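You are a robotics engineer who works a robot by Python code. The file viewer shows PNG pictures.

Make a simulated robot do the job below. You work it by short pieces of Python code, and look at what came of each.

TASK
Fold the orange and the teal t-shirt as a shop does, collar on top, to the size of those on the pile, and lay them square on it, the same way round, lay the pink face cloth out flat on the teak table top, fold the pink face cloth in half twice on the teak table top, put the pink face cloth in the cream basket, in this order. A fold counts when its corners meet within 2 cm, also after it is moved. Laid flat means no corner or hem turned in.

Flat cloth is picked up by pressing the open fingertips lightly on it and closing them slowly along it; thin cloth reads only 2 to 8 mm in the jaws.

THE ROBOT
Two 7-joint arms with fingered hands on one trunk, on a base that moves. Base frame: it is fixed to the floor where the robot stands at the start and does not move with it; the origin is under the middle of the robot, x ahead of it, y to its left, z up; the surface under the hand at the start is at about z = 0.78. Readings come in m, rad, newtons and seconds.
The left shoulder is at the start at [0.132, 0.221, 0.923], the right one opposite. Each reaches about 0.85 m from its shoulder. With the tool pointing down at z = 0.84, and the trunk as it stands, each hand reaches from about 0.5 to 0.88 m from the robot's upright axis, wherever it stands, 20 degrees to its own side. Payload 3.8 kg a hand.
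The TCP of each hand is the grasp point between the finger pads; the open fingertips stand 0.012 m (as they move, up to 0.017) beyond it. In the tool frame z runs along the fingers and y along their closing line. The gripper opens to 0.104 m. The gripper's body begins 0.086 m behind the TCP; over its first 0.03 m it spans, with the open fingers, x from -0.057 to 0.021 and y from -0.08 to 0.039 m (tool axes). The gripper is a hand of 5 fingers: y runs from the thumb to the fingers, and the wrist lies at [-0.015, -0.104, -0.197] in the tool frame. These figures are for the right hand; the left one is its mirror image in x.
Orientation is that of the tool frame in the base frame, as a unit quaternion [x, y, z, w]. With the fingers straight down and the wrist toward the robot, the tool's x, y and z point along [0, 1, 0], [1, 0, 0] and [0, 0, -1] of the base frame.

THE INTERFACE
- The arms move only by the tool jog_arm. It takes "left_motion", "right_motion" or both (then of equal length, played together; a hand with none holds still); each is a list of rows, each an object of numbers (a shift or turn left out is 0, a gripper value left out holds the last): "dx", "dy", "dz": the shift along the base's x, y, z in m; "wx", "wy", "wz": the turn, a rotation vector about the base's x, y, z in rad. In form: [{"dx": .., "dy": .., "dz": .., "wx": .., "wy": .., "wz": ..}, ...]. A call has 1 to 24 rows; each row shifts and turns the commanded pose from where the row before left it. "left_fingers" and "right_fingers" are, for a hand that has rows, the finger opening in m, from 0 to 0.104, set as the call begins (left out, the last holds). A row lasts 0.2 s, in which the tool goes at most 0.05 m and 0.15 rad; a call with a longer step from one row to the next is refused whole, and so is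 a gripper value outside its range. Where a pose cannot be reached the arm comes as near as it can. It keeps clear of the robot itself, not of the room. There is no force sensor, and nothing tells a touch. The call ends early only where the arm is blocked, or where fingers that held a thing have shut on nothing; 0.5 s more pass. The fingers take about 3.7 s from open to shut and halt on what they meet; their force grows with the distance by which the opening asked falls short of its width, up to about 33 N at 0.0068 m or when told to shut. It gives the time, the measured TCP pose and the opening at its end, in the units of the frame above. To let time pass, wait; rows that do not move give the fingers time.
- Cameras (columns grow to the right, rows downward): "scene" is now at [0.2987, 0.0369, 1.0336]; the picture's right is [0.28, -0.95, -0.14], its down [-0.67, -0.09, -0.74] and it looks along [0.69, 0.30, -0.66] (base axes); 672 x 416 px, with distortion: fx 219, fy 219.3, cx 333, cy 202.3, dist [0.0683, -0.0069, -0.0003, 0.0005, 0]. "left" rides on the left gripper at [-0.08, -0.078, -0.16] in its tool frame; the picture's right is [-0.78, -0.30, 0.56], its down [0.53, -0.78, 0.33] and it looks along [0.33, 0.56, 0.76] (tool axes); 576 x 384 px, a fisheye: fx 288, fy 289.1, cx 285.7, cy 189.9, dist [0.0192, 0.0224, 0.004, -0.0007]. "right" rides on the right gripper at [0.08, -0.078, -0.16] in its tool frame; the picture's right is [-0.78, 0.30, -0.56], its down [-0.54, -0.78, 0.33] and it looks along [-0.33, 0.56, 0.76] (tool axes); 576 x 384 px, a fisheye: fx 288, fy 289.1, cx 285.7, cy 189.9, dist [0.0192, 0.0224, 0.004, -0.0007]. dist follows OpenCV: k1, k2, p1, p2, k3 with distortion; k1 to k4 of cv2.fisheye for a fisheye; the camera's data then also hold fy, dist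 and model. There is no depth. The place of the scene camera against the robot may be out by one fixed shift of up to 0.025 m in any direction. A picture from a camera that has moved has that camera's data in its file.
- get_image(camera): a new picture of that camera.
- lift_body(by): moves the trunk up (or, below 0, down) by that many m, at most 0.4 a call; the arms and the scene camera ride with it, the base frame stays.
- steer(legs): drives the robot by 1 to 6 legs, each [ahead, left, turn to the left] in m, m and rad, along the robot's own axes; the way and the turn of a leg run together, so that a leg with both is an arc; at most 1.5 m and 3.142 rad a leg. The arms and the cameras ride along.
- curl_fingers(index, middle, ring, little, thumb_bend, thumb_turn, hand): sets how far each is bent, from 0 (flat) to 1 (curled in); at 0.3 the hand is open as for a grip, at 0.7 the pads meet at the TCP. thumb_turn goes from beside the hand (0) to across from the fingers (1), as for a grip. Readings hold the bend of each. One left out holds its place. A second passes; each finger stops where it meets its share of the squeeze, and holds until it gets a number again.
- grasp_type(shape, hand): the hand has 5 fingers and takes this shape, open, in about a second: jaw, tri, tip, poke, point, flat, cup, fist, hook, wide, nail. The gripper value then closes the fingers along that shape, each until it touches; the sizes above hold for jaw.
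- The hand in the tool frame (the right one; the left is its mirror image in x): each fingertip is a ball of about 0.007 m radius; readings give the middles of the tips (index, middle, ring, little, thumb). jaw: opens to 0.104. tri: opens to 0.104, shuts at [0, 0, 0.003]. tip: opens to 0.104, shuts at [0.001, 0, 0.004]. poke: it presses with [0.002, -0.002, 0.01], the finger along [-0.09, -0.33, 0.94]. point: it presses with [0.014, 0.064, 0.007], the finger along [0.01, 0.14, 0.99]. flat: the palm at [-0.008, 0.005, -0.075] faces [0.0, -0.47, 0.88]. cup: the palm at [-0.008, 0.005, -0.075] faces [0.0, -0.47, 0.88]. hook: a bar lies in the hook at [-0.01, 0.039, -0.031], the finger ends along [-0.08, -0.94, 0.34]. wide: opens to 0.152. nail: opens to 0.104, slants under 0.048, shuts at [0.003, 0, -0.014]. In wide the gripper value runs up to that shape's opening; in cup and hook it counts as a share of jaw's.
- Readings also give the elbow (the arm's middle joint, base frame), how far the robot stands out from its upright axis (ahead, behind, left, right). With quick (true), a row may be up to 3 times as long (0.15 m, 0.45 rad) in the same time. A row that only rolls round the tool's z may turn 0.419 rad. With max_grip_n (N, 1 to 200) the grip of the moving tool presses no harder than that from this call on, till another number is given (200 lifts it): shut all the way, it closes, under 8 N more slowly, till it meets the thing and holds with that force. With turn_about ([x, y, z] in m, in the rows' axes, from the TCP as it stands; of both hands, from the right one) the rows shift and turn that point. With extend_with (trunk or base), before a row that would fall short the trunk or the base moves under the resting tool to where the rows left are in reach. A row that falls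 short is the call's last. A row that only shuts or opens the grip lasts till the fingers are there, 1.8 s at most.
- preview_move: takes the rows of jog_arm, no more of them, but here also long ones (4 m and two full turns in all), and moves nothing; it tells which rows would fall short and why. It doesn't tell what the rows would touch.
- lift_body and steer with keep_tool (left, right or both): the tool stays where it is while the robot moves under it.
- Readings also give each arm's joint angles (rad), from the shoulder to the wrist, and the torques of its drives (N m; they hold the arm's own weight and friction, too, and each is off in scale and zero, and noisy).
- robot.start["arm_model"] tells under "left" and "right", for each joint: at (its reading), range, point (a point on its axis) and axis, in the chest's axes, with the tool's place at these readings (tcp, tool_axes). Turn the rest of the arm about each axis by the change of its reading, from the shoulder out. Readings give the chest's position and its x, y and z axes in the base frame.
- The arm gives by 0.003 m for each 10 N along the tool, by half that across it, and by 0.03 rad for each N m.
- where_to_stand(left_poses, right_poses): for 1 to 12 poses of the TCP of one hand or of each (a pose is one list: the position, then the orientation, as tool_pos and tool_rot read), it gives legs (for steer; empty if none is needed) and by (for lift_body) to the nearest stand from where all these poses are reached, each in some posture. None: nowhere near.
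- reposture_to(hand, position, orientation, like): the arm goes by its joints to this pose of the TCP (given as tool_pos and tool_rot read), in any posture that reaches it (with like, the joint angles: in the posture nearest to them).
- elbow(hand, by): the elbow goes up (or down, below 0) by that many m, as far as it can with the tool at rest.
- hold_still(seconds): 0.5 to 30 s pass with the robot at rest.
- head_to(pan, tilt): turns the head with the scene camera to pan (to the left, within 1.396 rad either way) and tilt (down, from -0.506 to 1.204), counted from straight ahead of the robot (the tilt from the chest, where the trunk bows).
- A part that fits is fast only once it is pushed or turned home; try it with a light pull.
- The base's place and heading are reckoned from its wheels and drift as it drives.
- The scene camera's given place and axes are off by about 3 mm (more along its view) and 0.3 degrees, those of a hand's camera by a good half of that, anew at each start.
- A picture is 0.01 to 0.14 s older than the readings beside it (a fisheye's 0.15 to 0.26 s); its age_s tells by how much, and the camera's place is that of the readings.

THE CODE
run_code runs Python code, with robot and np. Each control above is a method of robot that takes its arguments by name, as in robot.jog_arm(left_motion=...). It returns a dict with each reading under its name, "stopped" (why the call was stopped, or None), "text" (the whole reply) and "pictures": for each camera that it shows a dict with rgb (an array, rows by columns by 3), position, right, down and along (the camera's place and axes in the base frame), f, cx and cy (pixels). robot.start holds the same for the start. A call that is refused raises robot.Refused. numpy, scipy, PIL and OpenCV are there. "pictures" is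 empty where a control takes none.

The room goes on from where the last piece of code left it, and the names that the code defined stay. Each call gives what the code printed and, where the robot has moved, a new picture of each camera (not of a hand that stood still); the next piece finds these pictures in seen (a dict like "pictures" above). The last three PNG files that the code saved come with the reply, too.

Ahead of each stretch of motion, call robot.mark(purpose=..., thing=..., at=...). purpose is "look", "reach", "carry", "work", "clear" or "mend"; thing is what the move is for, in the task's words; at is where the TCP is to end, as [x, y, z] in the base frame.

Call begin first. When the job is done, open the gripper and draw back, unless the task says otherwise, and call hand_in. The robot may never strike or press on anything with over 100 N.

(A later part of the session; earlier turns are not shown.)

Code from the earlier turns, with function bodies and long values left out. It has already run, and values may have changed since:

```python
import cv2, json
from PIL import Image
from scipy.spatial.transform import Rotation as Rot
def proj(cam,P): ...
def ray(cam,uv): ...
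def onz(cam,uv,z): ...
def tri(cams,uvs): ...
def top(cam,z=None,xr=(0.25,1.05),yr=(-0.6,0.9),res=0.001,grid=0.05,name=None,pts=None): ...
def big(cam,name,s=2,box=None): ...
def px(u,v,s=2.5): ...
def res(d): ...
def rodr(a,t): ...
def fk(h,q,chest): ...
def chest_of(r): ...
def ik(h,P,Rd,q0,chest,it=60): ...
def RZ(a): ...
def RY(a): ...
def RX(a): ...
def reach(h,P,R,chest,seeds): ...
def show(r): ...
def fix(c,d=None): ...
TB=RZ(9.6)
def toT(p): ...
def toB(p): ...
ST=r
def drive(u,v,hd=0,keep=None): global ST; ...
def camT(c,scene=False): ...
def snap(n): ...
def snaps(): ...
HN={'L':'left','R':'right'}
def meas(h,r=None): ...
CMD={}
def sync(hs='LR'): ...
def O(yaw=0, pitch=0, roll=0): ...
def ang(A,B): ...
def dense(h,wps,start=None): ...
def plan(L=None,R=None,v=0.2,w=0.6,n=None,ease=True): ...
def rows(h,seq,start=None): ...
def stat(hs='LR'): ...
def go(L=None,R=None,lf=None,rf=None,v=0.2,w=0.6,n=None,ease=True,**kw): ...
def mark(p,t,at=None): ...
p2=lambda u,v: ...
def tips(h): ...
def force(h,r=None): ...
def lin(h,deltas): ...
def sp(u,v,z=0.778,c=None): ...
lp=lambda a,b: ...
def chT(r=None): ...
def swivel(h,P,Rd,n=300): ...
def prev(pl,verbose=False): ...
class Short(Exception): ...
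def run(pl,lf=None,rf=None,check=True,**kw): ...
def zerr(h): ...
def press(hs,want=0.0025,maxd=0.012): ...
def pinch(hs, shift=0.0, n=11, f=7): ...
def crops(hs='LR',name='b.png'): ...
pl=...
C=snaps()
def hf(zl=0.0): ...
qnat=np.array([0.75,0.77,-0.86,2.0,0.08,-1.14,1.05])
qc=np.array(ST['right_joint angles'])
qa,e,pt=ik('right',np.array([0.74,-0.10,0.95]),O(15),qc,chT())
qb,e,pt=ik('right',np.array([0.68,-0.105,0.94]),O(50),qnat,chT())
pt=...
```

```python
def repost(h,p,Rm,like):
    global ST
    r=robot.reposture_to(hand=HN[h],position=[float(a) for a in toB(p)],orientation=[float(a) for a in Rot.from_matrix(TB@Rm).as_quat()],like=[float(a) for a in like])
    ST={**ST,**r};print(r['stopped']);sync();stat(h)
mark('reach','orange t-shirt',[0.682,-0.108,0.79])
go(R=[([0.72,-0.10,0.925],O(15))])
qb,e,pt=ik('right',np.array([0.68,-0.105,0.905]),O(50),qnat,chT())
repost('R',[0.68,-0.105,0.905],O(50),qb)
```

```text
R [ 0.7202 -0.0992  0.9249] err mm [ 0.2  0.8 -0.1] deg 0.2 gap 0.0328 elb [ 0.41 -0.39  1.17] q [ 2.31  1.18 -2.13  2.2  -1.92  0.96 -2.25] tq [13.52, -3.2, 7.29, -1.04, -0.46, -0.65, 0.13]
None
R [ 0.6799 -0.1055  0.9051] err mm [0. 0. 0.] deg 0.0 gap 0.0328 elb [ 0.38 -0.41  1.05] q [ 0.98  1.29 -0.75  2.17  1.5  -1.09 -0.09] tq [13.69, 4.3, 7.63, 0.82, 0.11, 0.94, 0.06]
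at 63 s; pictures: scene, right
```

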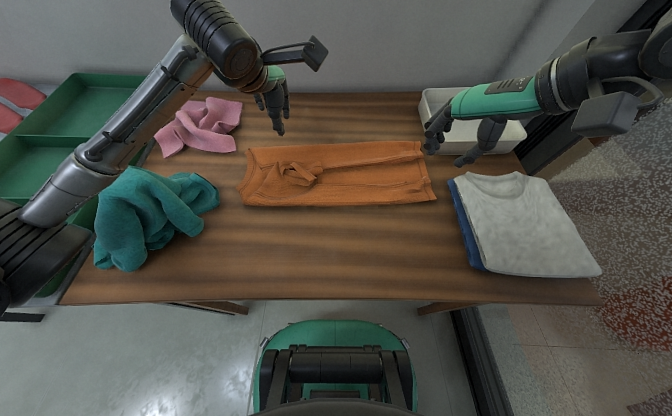

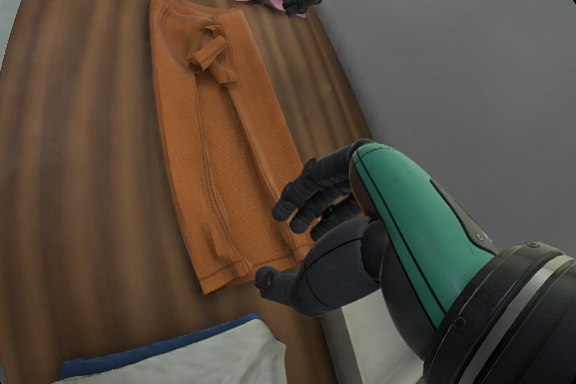

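```python
C=snaps()
top(C['scene'],z=0.783,xr=(0.55,0.95),yr=(-0.25,0.4),res=0.0005,name='a.png')
top(C['right'],z=0.785,xr=(0.55,0.95),yr=(-0.25,0.4),res=0.0005,name='c.png')
def hf(zl=0.0):
    L=[([0.812,0.0,0.89],O(-45)),([0.812,-0.098,0.82],O(-58)),([0.812,-0.098,0.79],O(-58)),([0.805,0.095,0.98],O(-58)),([0.795,0.285,0.81],O(-58))]
    R=[([0.68,-0.106,0.875],O(50)),([0.682,-0.108,0.82],O(50)),([0.682,-0.108,0.79],O(50)),([0.675,0.09,0.98],O(50)),([0.665,0.28,0.81],O(50))]
    return plan(L,R)
print(prev(hf(),True))
```

```text
every row is in reach
True
at 63 s; pictures: scene, a.png, c.png
```

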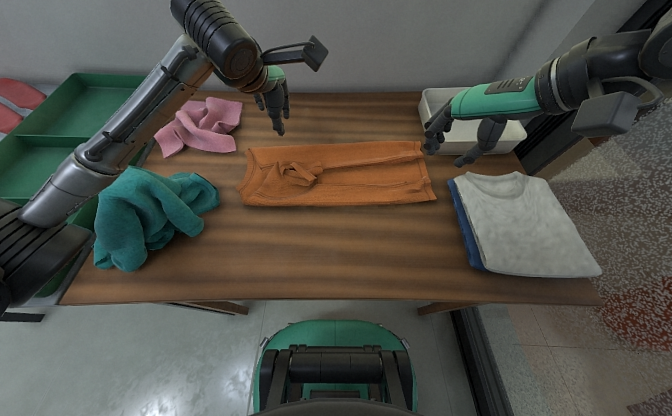

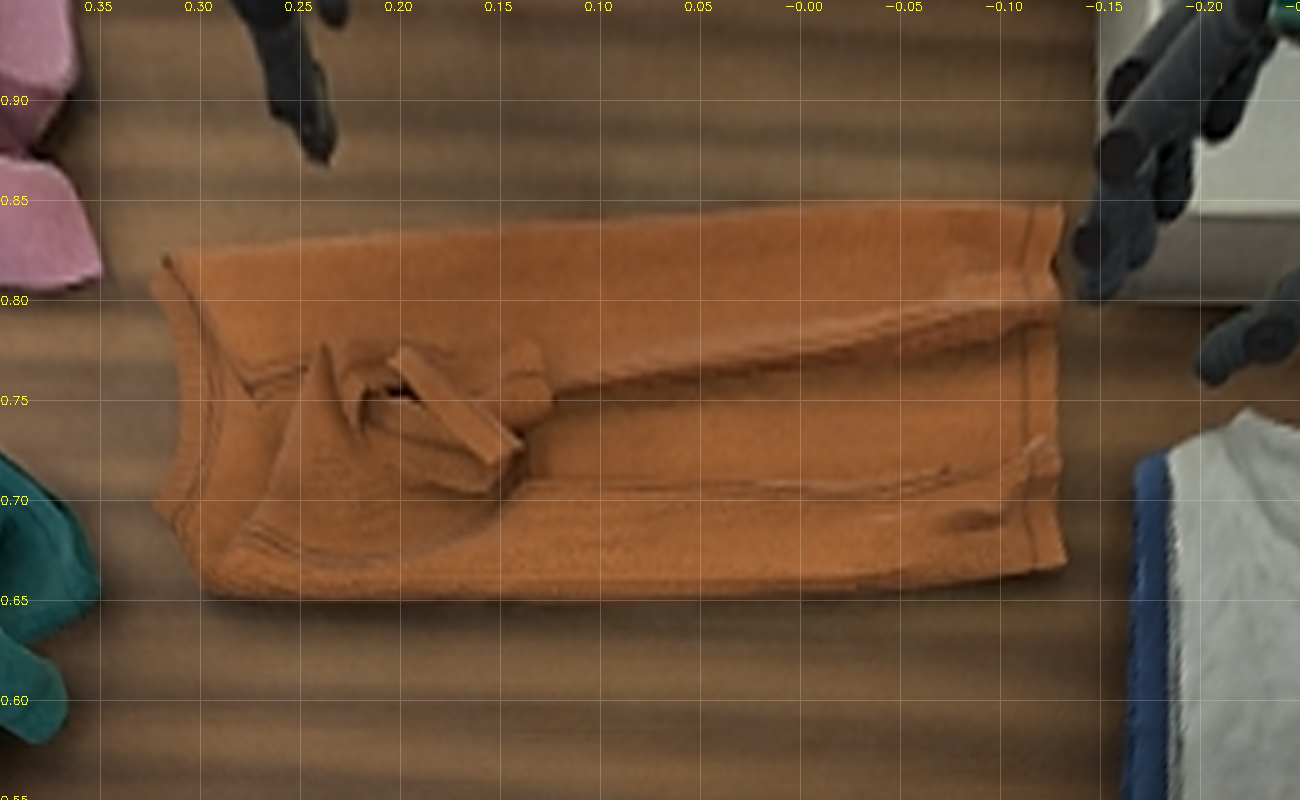

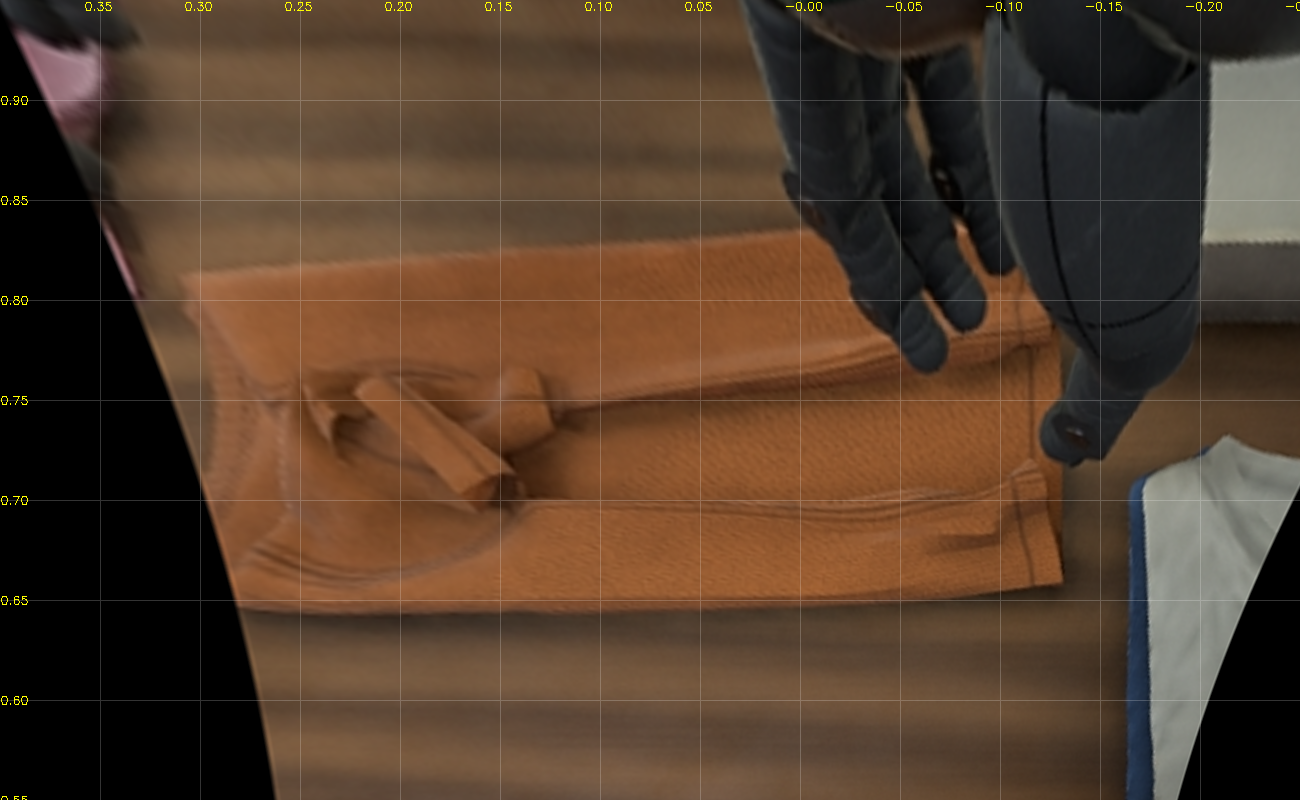

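```python
p,Rm=meas('R');c=C['scene']
ys=np.arange(0.10,-0.16,-0.0004);zs=np.arange(-0.26,0.03,0.0004)
Z,Y=np.meshgrid(zs,ys,indexing='ij')
Pw=np.stack([np.full_like(Z,0.006),Y,Z],-1)@Rm.T+p
uv=proj(c,Pw).astype(np.float32);im=cv2.remap(c['rgb'],uv[...,0],uv[...,1],cv2.INTER_CUBIC)
im=np.clip(im*1.6,0,255).astype(np.uint8)
for y in np.arange(-0.14,0.1,0.02):
    x=int((0.10-y)/0.0004);cv2.line(im,(x,0),(x,im.shape[0]),(255,255,255),1);cv2.putText(im,'%.2f'%y,(x-15,10),0,0.35,(255,255,0))
for z in np.arange(-0.24,0.03,0.02):
    x=int((z+0.26)/0.0004);cv2.line(im,(0,x),(im.shape[1],x),(255,255,255),1);cv2.putText(im,'%.2f'%z,(0,x),0,0.35,(255,255,0))
for t in ST['right_fingertips']: cv2.circle(im,(int((0.1-t[1])/0.0004),int((t[2]+0.26)/0.0004)),4,(255,0,255),-1)
Image.fromarray(im).save('a.png');print(Rm.T@(c['position']-p))
```

```text
[ 0.33997304 -0.01844524 -0.30059274]
at 63 s; pictures: a.png
```

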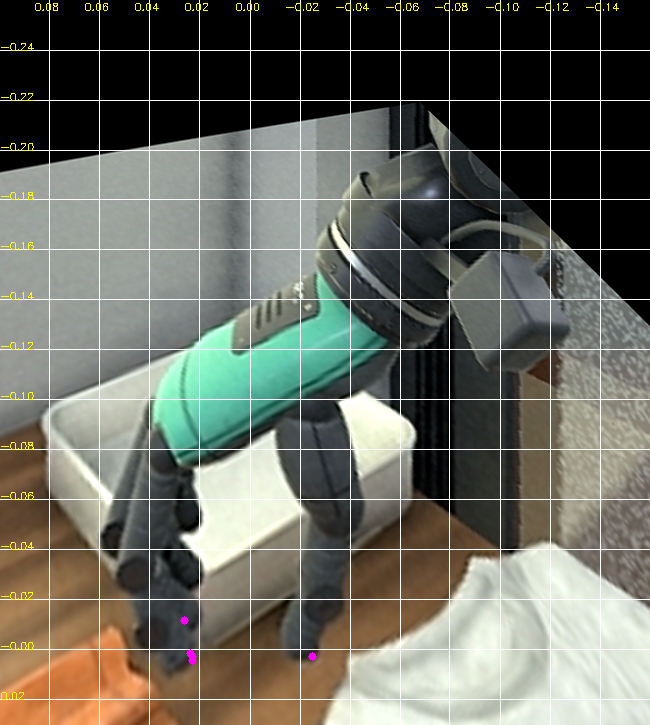

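```python
mark('reach','orange t-shirt',[0.809,-0.094,0.79])
go(L=[([0.812,0.0,0.875],O(-45)),([0.809,-0.092,0.825],O(-58)),([0.809,-0.093,0.803],O(-58))],R=[([0.68,-0.105,0.85],O(50)),([0.680,-0.105,0.82],O(50)),([0.680,-0.105,0.803],O(50))])
C=snaps()
top(C['left'],z=0.785,xr=(0.72,0.9),yr=(-0.2,0.05),res=0.0003,name='a.png',pts=tips('L'))
top(C['right'],z=0.785,xr=(0.6,0.78),yr=(-0.2,0.05),res=0.0003,name='c.png',pts=tips('R'))
```

```text
L [ 0.8086 -0.0927  0.8023] err mm [-0.4  0.3 -0.7] deg 0.3 gap 0.0346 elb [0.55 0.26 1.  ] q [ 1.33 -0.1  -1.2   0.95  1.03 -0.98 -0.07] tq [15.2, -2.99, 5.67, 3.89, -0.06, 0.79, 0.05]
R [ 0.6806 -0.1047  0.8027] err mm [ 0.6  0.3 -0.3] deg 0.3 gap 0.0328 elb [ 0.37 -0.4   1.03] q [ 0.8   1.25 -0.87  2.11  1.32 -0.87 -0.14] tq [12.21, 4.81, 7.27, 1.95, 0.12, 1.05, 0.08]
at 66 s; pictures: scene, right, left, a.png, c.png
```

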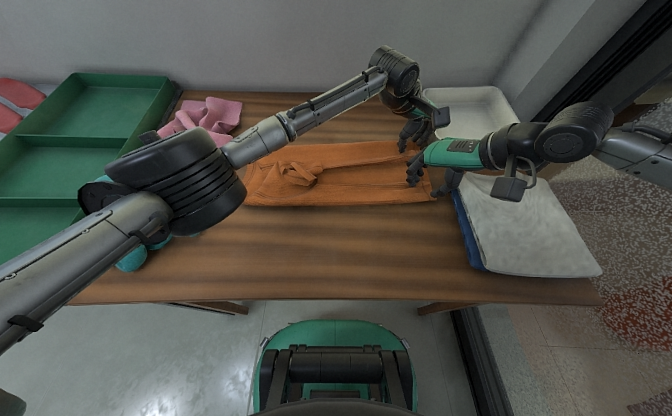

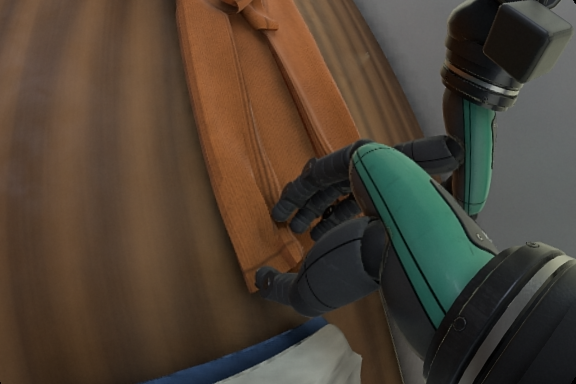

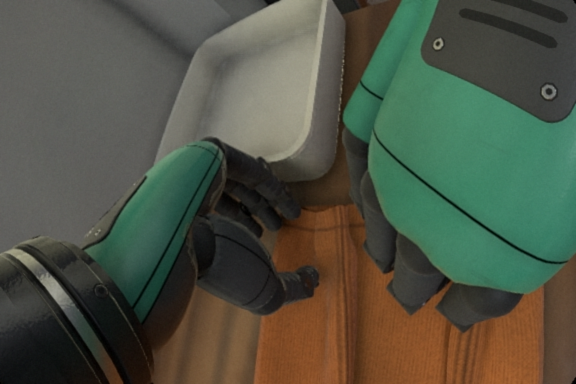

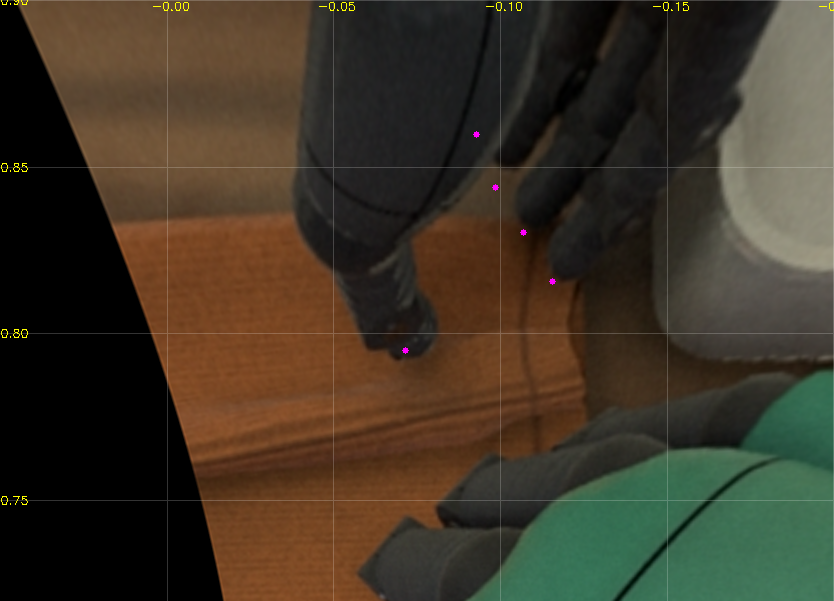

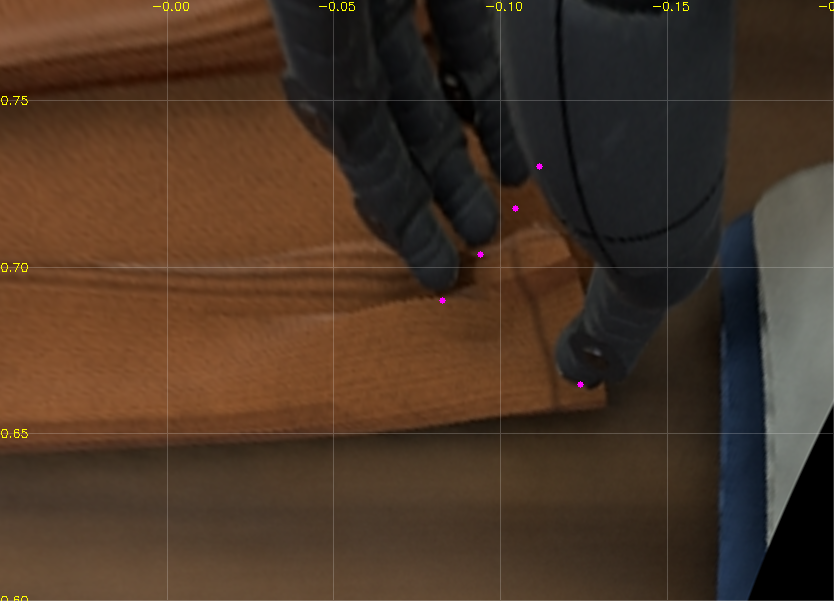

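```python
go(L=[[0.809,-0.092,0.790]],R=[[0.679,-0.106,0.790]],n=2)
press('LR')
mark('work','orange t-shirt',[0.80,0.28,0.81])
pinch('LR',shift={'L':-0.005,'R':0.005})
crops(name='a.png')
pL=CMD['L'][0].copy();pR=CMD['R'][0].copy();print(pL,pR)
go(L=[pL+[0,0.010,0.025],pL+[0,0.045,0.065]],R=[pR+[0,0.010,0.025],pR+[0,0.045,0.065]],v=0.1)
crops()
```

```text
L [ 0.8085 -0.0929  0.7928] err mm [-0.5 -0.9  2.8] deg 0.3 gap 0.0347 elb [0.56 0.26 1.  ] q [ 1.35 -0.09 -1.28  0.93  1.09 -0.93 -0.06] tq [13.38, -2.13, 4.21, 2.71, -0.02, 0.16, -0.01]
R [ 0.6798 -0.1053  0.7923] err mm [0.8 0.7 2.3] deg 0.3 gap 0.0322 elb [ 0.37 -0.4   1.02] q [ 0.78  1.25 -0.88  2.09  1.31 -0.85 -0.16] tq [9.81, 4.88, 5.03, 1.46, 0.09, 0.3, 0.0]
L [ 0.8085 -0.0929  0.7928] err mm [-0.5 -0.9  2.8] deg 0.3 gap 0.0347 elb [0.56 0.26 1.  ] q [ 1.35 -0.09 -1.28  0.93  1.09 -0.93 -0.06] tq [13.38, -2.13, 4.21, 2.71, -0.02, 0.16, -0.01]
R [ 0.6798 -0.1053  0.7923] err mm [0.8 0.7 2.3] deg 0.3 gap 0.0322 elb [ 0.37 -0.4   1.02] q [ 0.78  1.25 -0.88  2.09  1.31 -0.85 -0.16] tq [9.81, 4.88, 5.03, 1.46, 0.09, 0.3, 0.0]
L [ 0.8058 -0.0895  0.7941] err mm [-0.6 -1.8  4.1] deg 0.3 gap 0.0 elb [0.57 0.27 1.02] q [ 1.44 -0.04 -1.45  0.98  1.24 -0.85  0.  ] tq [12.51, -0.79, 3.7, 0.94, -0.15, -0.25, -0.1]
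R [ 0.682  -0.1024  0.7928] err mm [-0.2 -0.2  2.8] deg 0.3 gap 0.0 elb [ 0.37 -0.4   1.02] q [ 0.79  1.23 -0.88  2.09  1.3  -0.86 -0.14] tq [9.83, 3.97, 5.52, 1.27, -0.05, 0.76, 0.02]
L [[-0.0069, 0.0034, 0.0035], [0.012, 0.0035, 0.0052], [0.027, -0.0002, 0.0003], [0.0431, 0.0015, -0.0122], [0.0005, -0.0128, 0.0049]]
R [[0.006, 0.0034, 0.0037], [-0.0109, 0.0026, 0.0038], [-0.028, -0.0002, 0.0007], [-0.0432, 0.0009, -0.0121], [-0.0015, -0.0089, 0.0039]]
[ 0.8063504  -0.08775976  0.79      ] [ 0.68221394 -0.10216978  0.79      ]
L [ 0.8062 -0.0436  0.8549] err mm [-0.1 -0.8 -0.1] deg 0.3 gap 0.0 elb [0.57 0.32 1.05] q [ 1.53  0.14 -1.41  1.22  1.28 -0.96  0.05] tq [15.8, -1.53, 7.29, 1.32, 0.01, 0.61, -0.06]
R [ 0.6833 -0.0567  0.8551] err mm [1.1 0.5 0.1] deg 0.2 gap 0.0 elb [ 0.4  -0.38  1.01] q [ 0.93  1.12 -0.84  2.17  1.25 -1.07  0.03] tq [13.13, 3.75, 7.13, 1.72, 0.11, 1.16, 0.01]
at 73 s; pictures: scene, right, left, a.png, b.png
```

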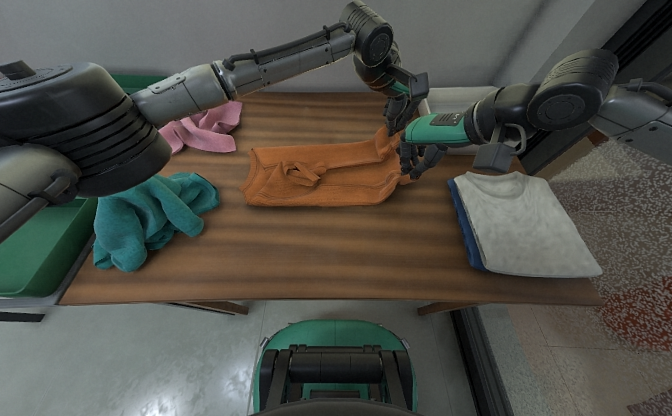

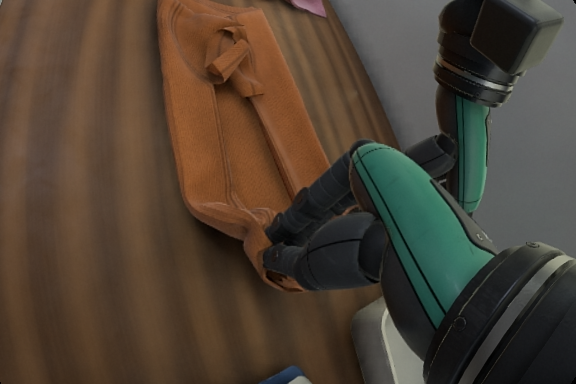

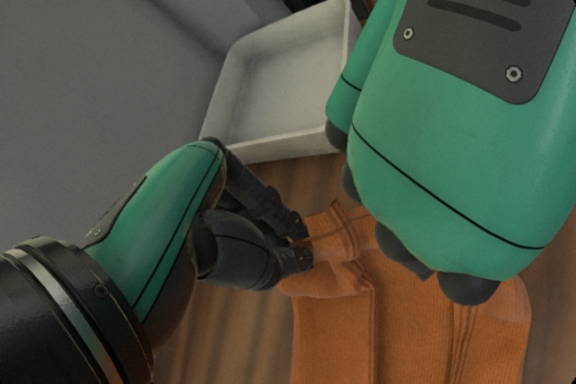

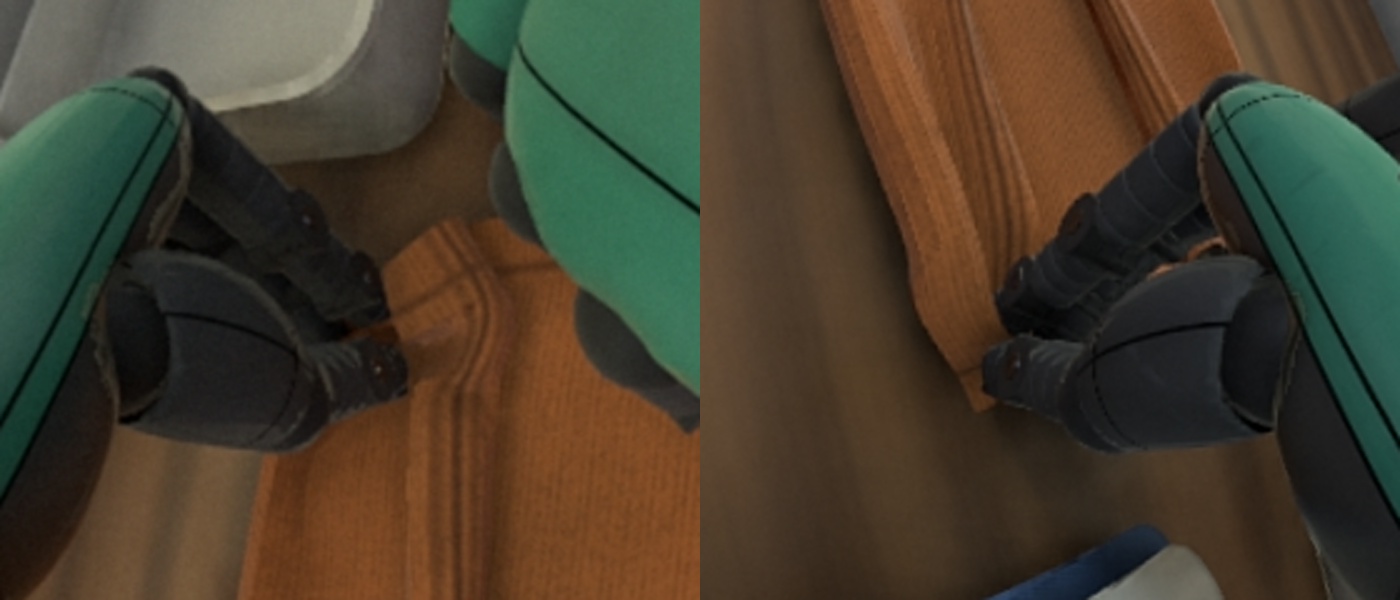

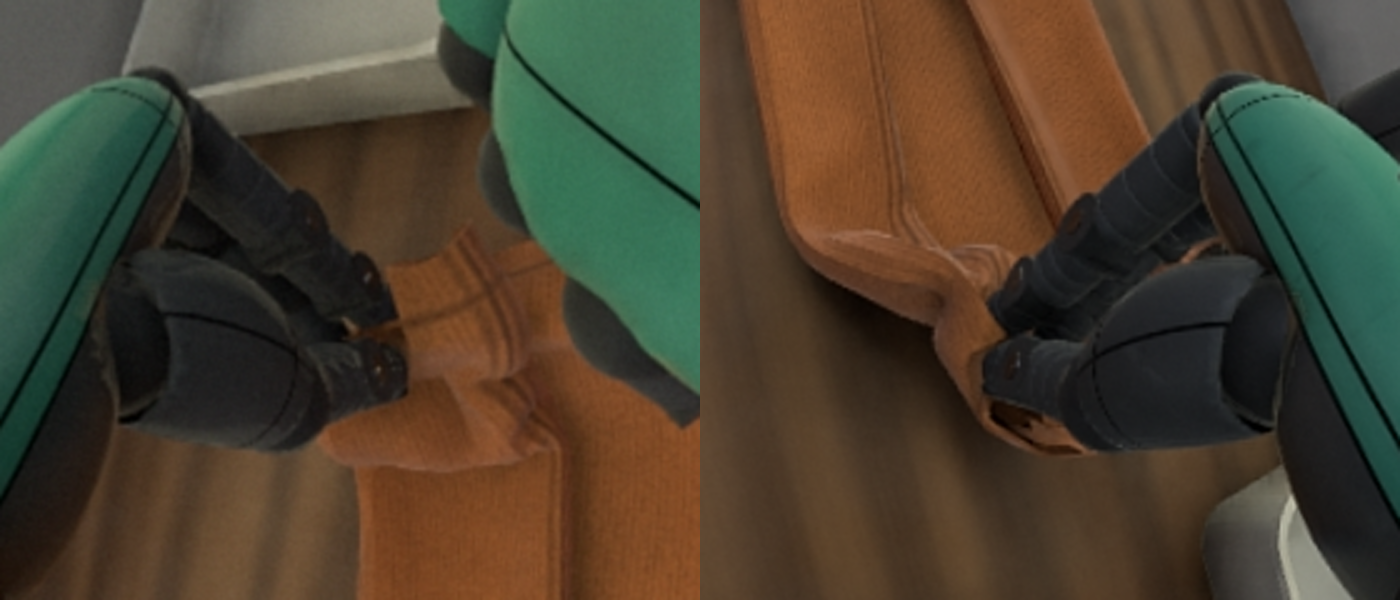

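```python
go(L=[[0.808,0.02,0.918],[0.808,0.085,0.972]],R=[[0.674,0.01,0.920],[0.668,0.078,0.975]],v=0.14)
C=snaps()
top(C['scene'],z=0.783,xr=(0.55,0.95),yr=(-0.25,0.4),res=0.0005,name='a.png')
big(C['scene'],'b.png',4,(200,40,460,260))
top(C['left'],z=0.783,xr=(0.55,0.95),yr=(-0.25,0.4),res=0.0005,name='c.png')
```

```text
L [0.8081 0.0848 0.9719] err mm [ 0.1 -0.2 -0.1] deg 0.3 gap 0.0 elb [0.56 0.43 1.09] q [ 1.65  0.5  -1.25  1.49  1.48 -1.18 -0.05] tq [16.11, -0.33, 7.74, 0.49, 0.02, 0.64, -0.01]
R [0.6687 0.0781 0.9751] err mm [0.7 0.1 0.1] deg 0.4 gap 0.0 elb [ 0.52 -0.29  1.02] q [ 1.3   0.64 -0.9   2.14  1.16 -1.49  0.41] tq [16.9, 0.31, 6.85, 1.07, -0.31, 1.09, 0.06]
at 75 s; pictures: scene, right, left, a.png, b.png, c.png
```

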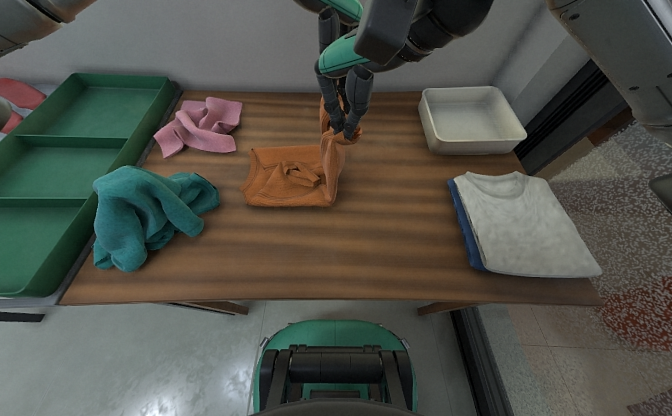

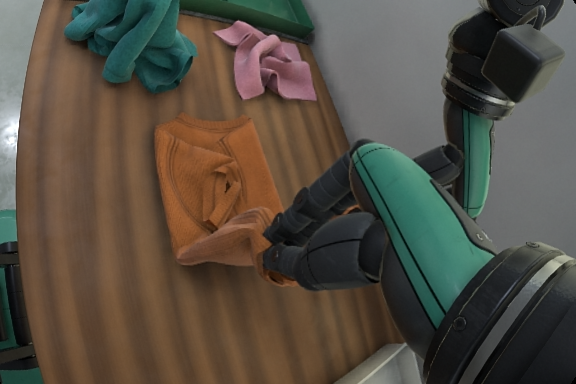

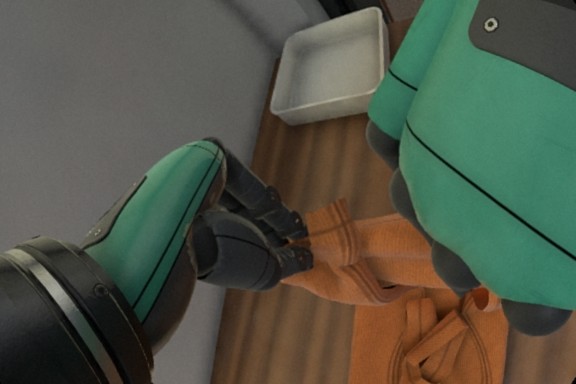

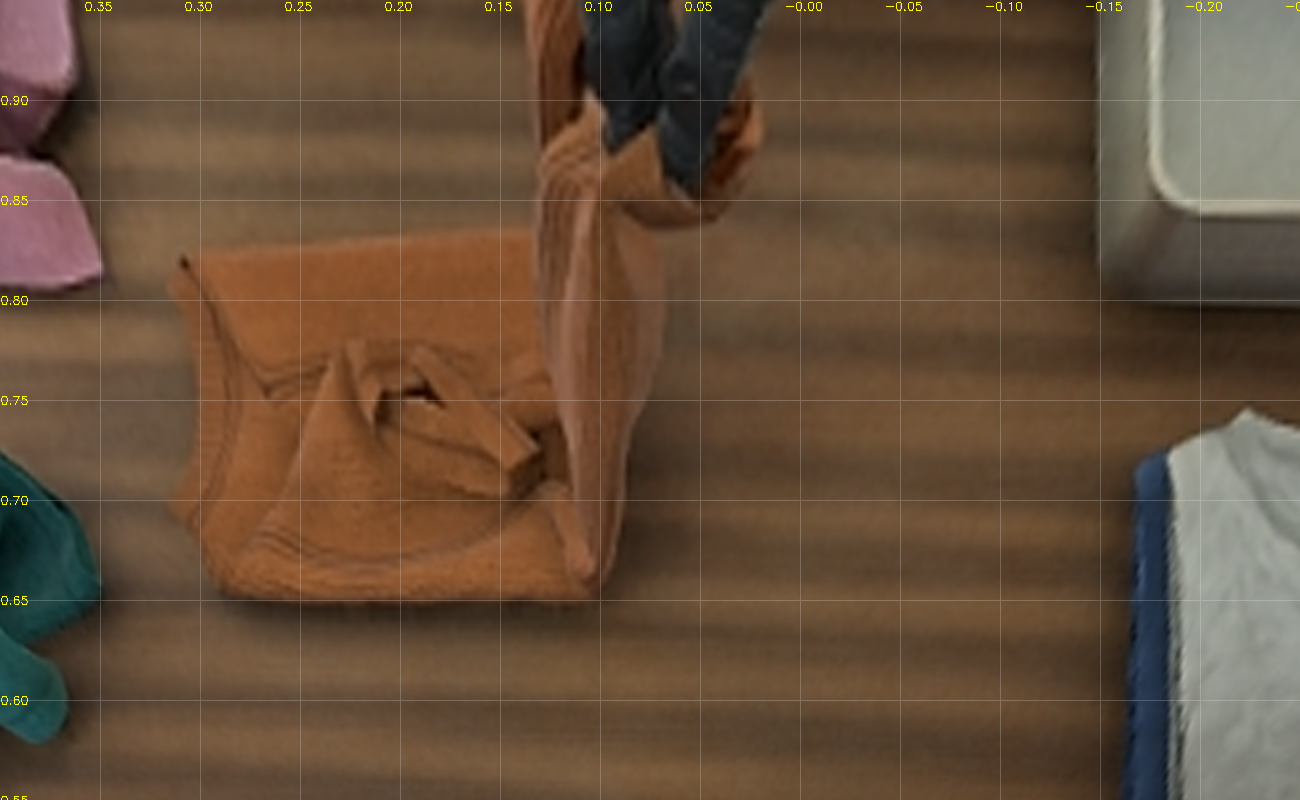

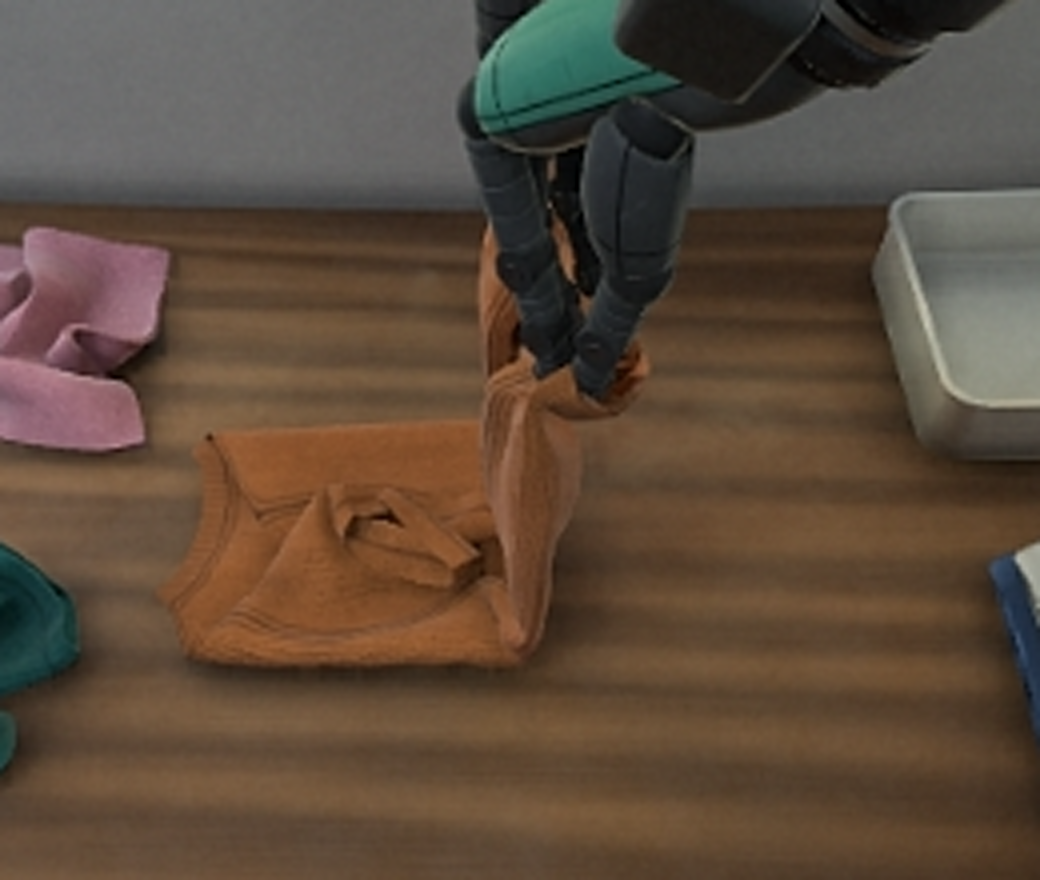

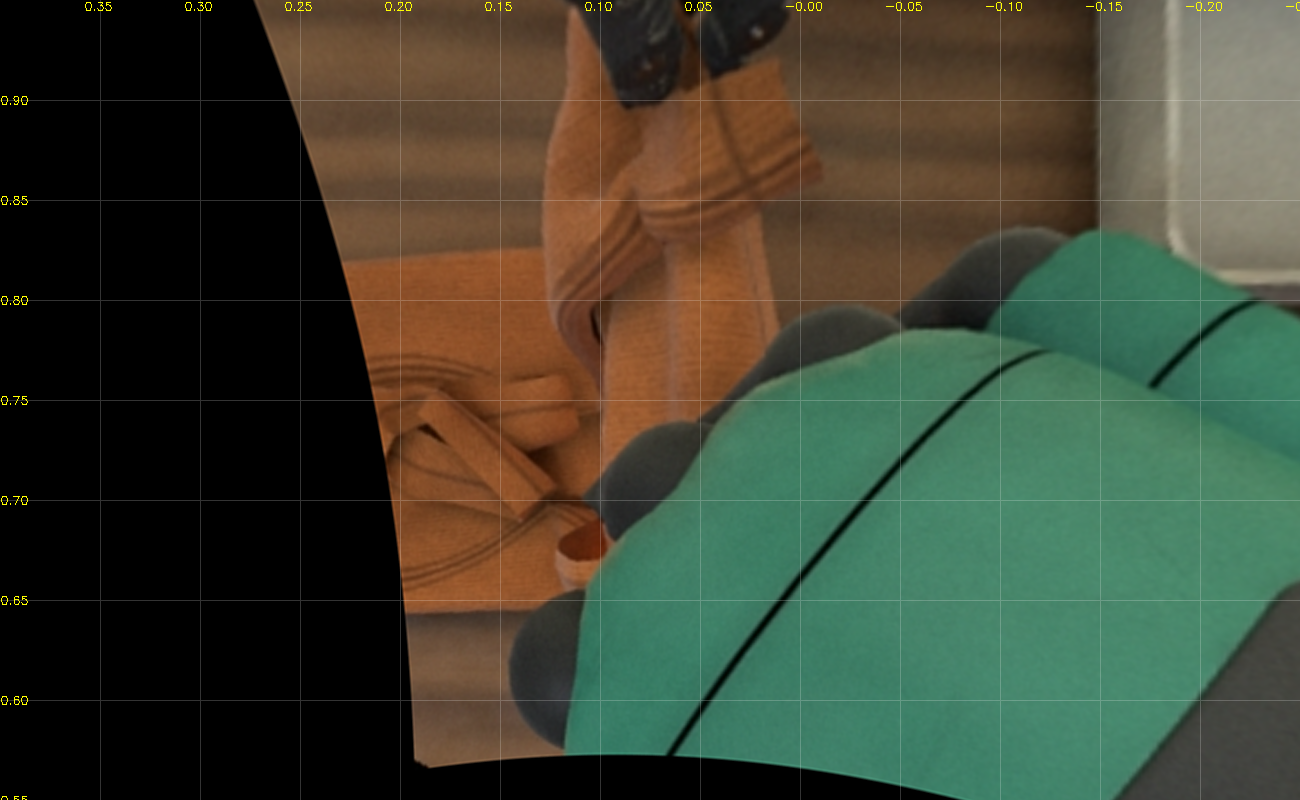

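```python
go(L=[([0.803,0.18,0.905],RX(-10)@O(-58)),([0.798,0.268,0.818],RX(-20)@O(-58))],R=[([0.664,0.178,0.905],RX(-10)@O(50)),([0.660,0.268,0.818],RX(-20)@O(50))],v=0.14)
C=snaps()
top(C['scene'],z=0.79,xr=(0.55,0.95),yr=(0,0.4),res=0.0005,name='a.png')
top(C['right'],z=0.79,xr=(0.55,0.95),yr=(0,0.4),res=0.0005,name='b.png')
top(C['left'],z=0.79,xr=(0.55,0.95),yr=(0,0.4),res=0.0005,name='c.png')
```

```text
L [0.7982 0.2684 0.8177] err mm [ 0.2  0.4 -0.3] deg 0.2 gap 0.0 elb [0.45 0.54 1.  ] q [ 1.09  0.96 -1.03  1.47  2.01 -0.87 -0.85] tq [13.26, 4.04, 7.32, 2.07, 0.49, 0.43, 0.02]
R [0.661  0.2683 0.8175] err mm [ 1.   0.3 -0.5] deg 0.2 gap 0.0 elb [ 0.56 -0.07  1.02] q [ 1.44 -0.09 -1.5   1.46  0.86 -1.46  0.59] tq [17.89, -2.36, 7.35, 1.84, -0.52, 0.41, 0.06]
at 78 s; pictures: scene, right, left, a.png, b.png, c.png
```

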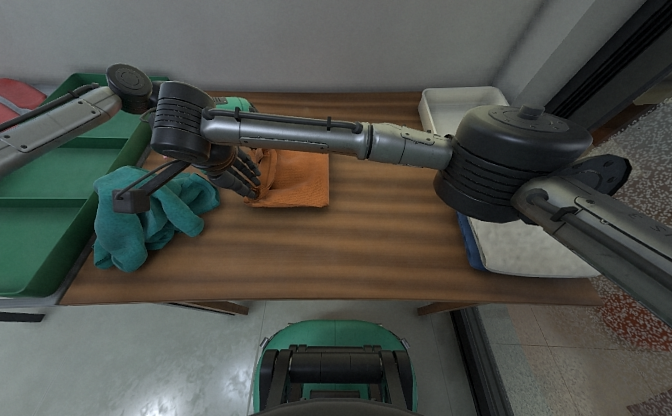

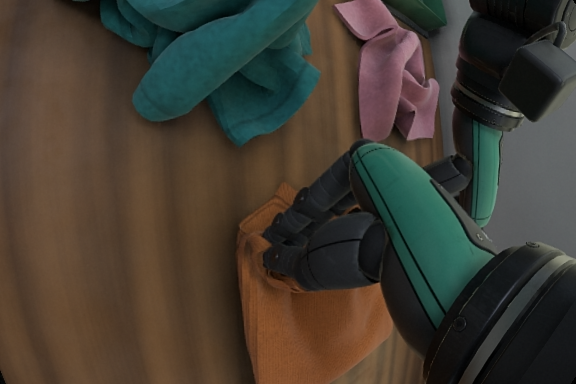

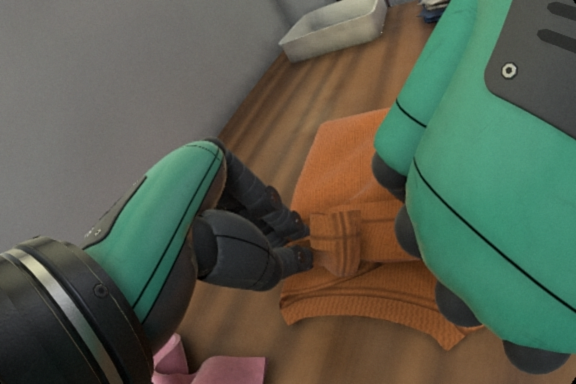

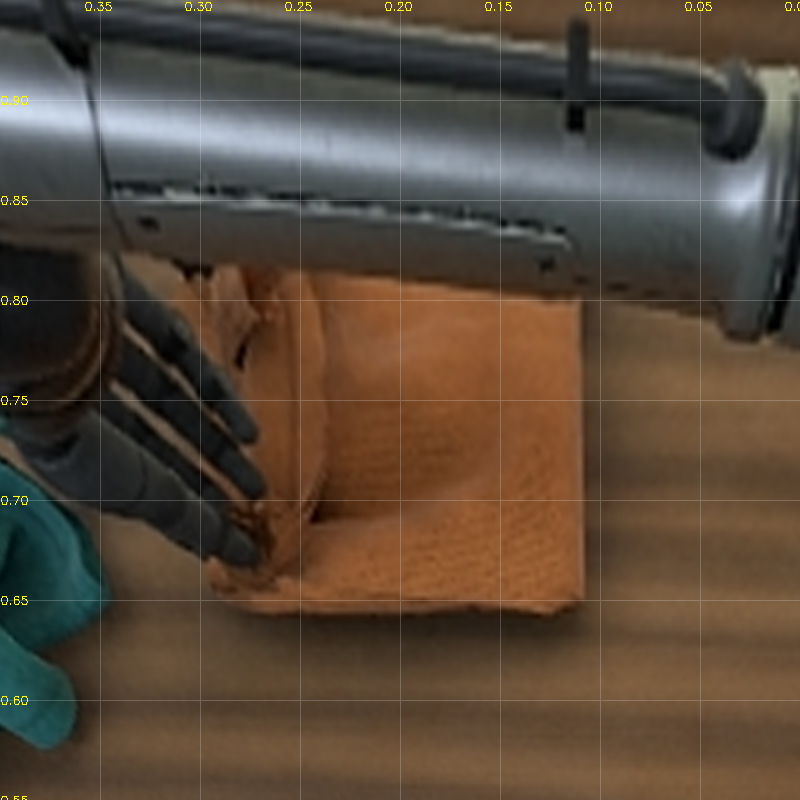

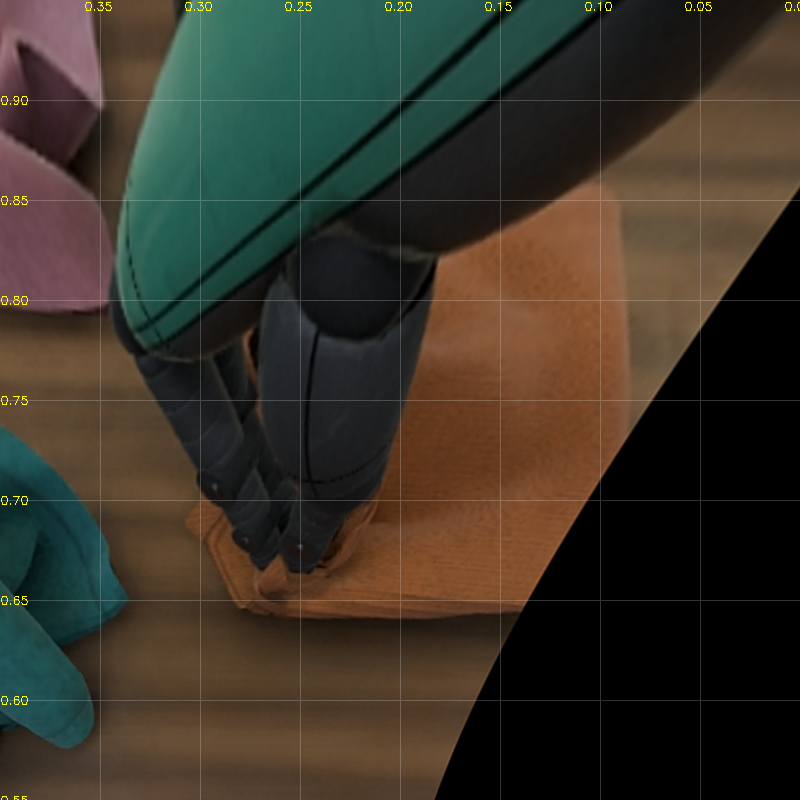

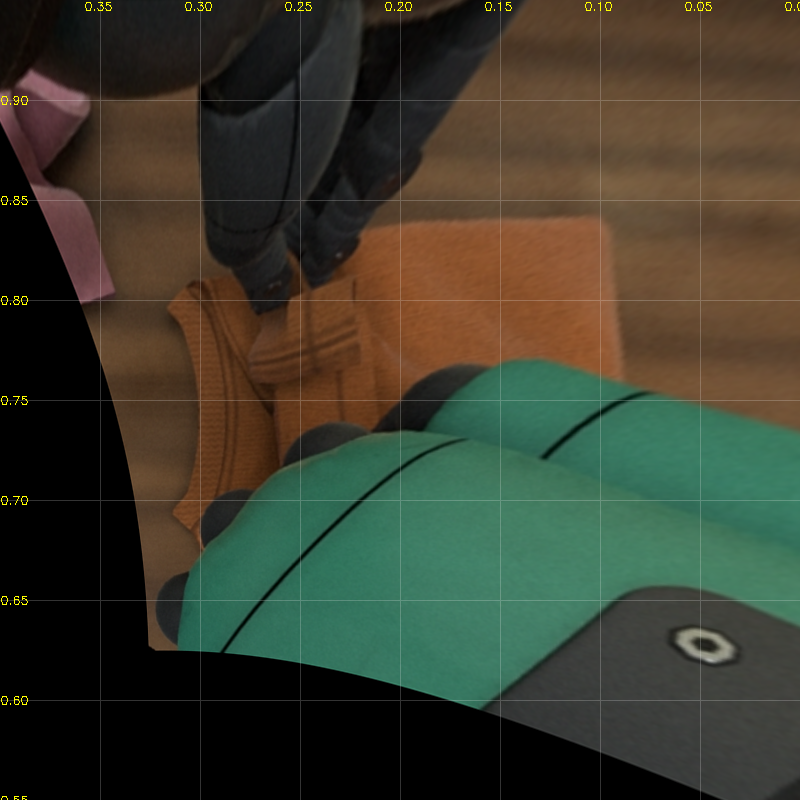

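```python
mark('clear','orange t-shirt',[0.80,0.30,0.89])
pl=plan(L=[([0.798,0.295,0.828],RX(-15)@O(-58)),([0.80,0.305,0.885],O(-58))],R=[([0.660,0.295,0.828],RX(-15)@O(50)),([0.655,0.295,0.885],O(50))],v=0.09)
for h in 'LR': pl[h]=[CMD[h]]*2+pl[h]
run(pl,lf=0.036,rf=0.036)
C=snaps()
top(C['scene'],z=0.79,xr=(0.55,0.95),yr=(0,0.4),res=0.0005,name='a.png')
big(C['left'],'b.png',2)
```

```text
L [0.8    0.3048 0.8848] err mm [ 0.  -0.2 -0.2] deg 0.4 gap 0.0355 elb [0.46 0.54 1.05] q [ 1.36  1.   -1.12  1.59  1.68 -1.11 -0.53] tq [13.5, 2.99, 7.65, 1.52, 0.22, 0.53, 0.03]
R [0.6562 0.2948 0.885 ] err mm [ 1.2 -0.2  0. ] deg 0.4 gap 0.0365 elb [ 0.57 -0.12  1.05] q [ 1.52  0.07 -1.44  1.68  0.91 -1.22  0.76] tq [19.5, -2.16, 7.94, 0.83, -0.46, 0.72, -0.01]
at 81 s; pictures: scene, right, left, a.png, b.png
```

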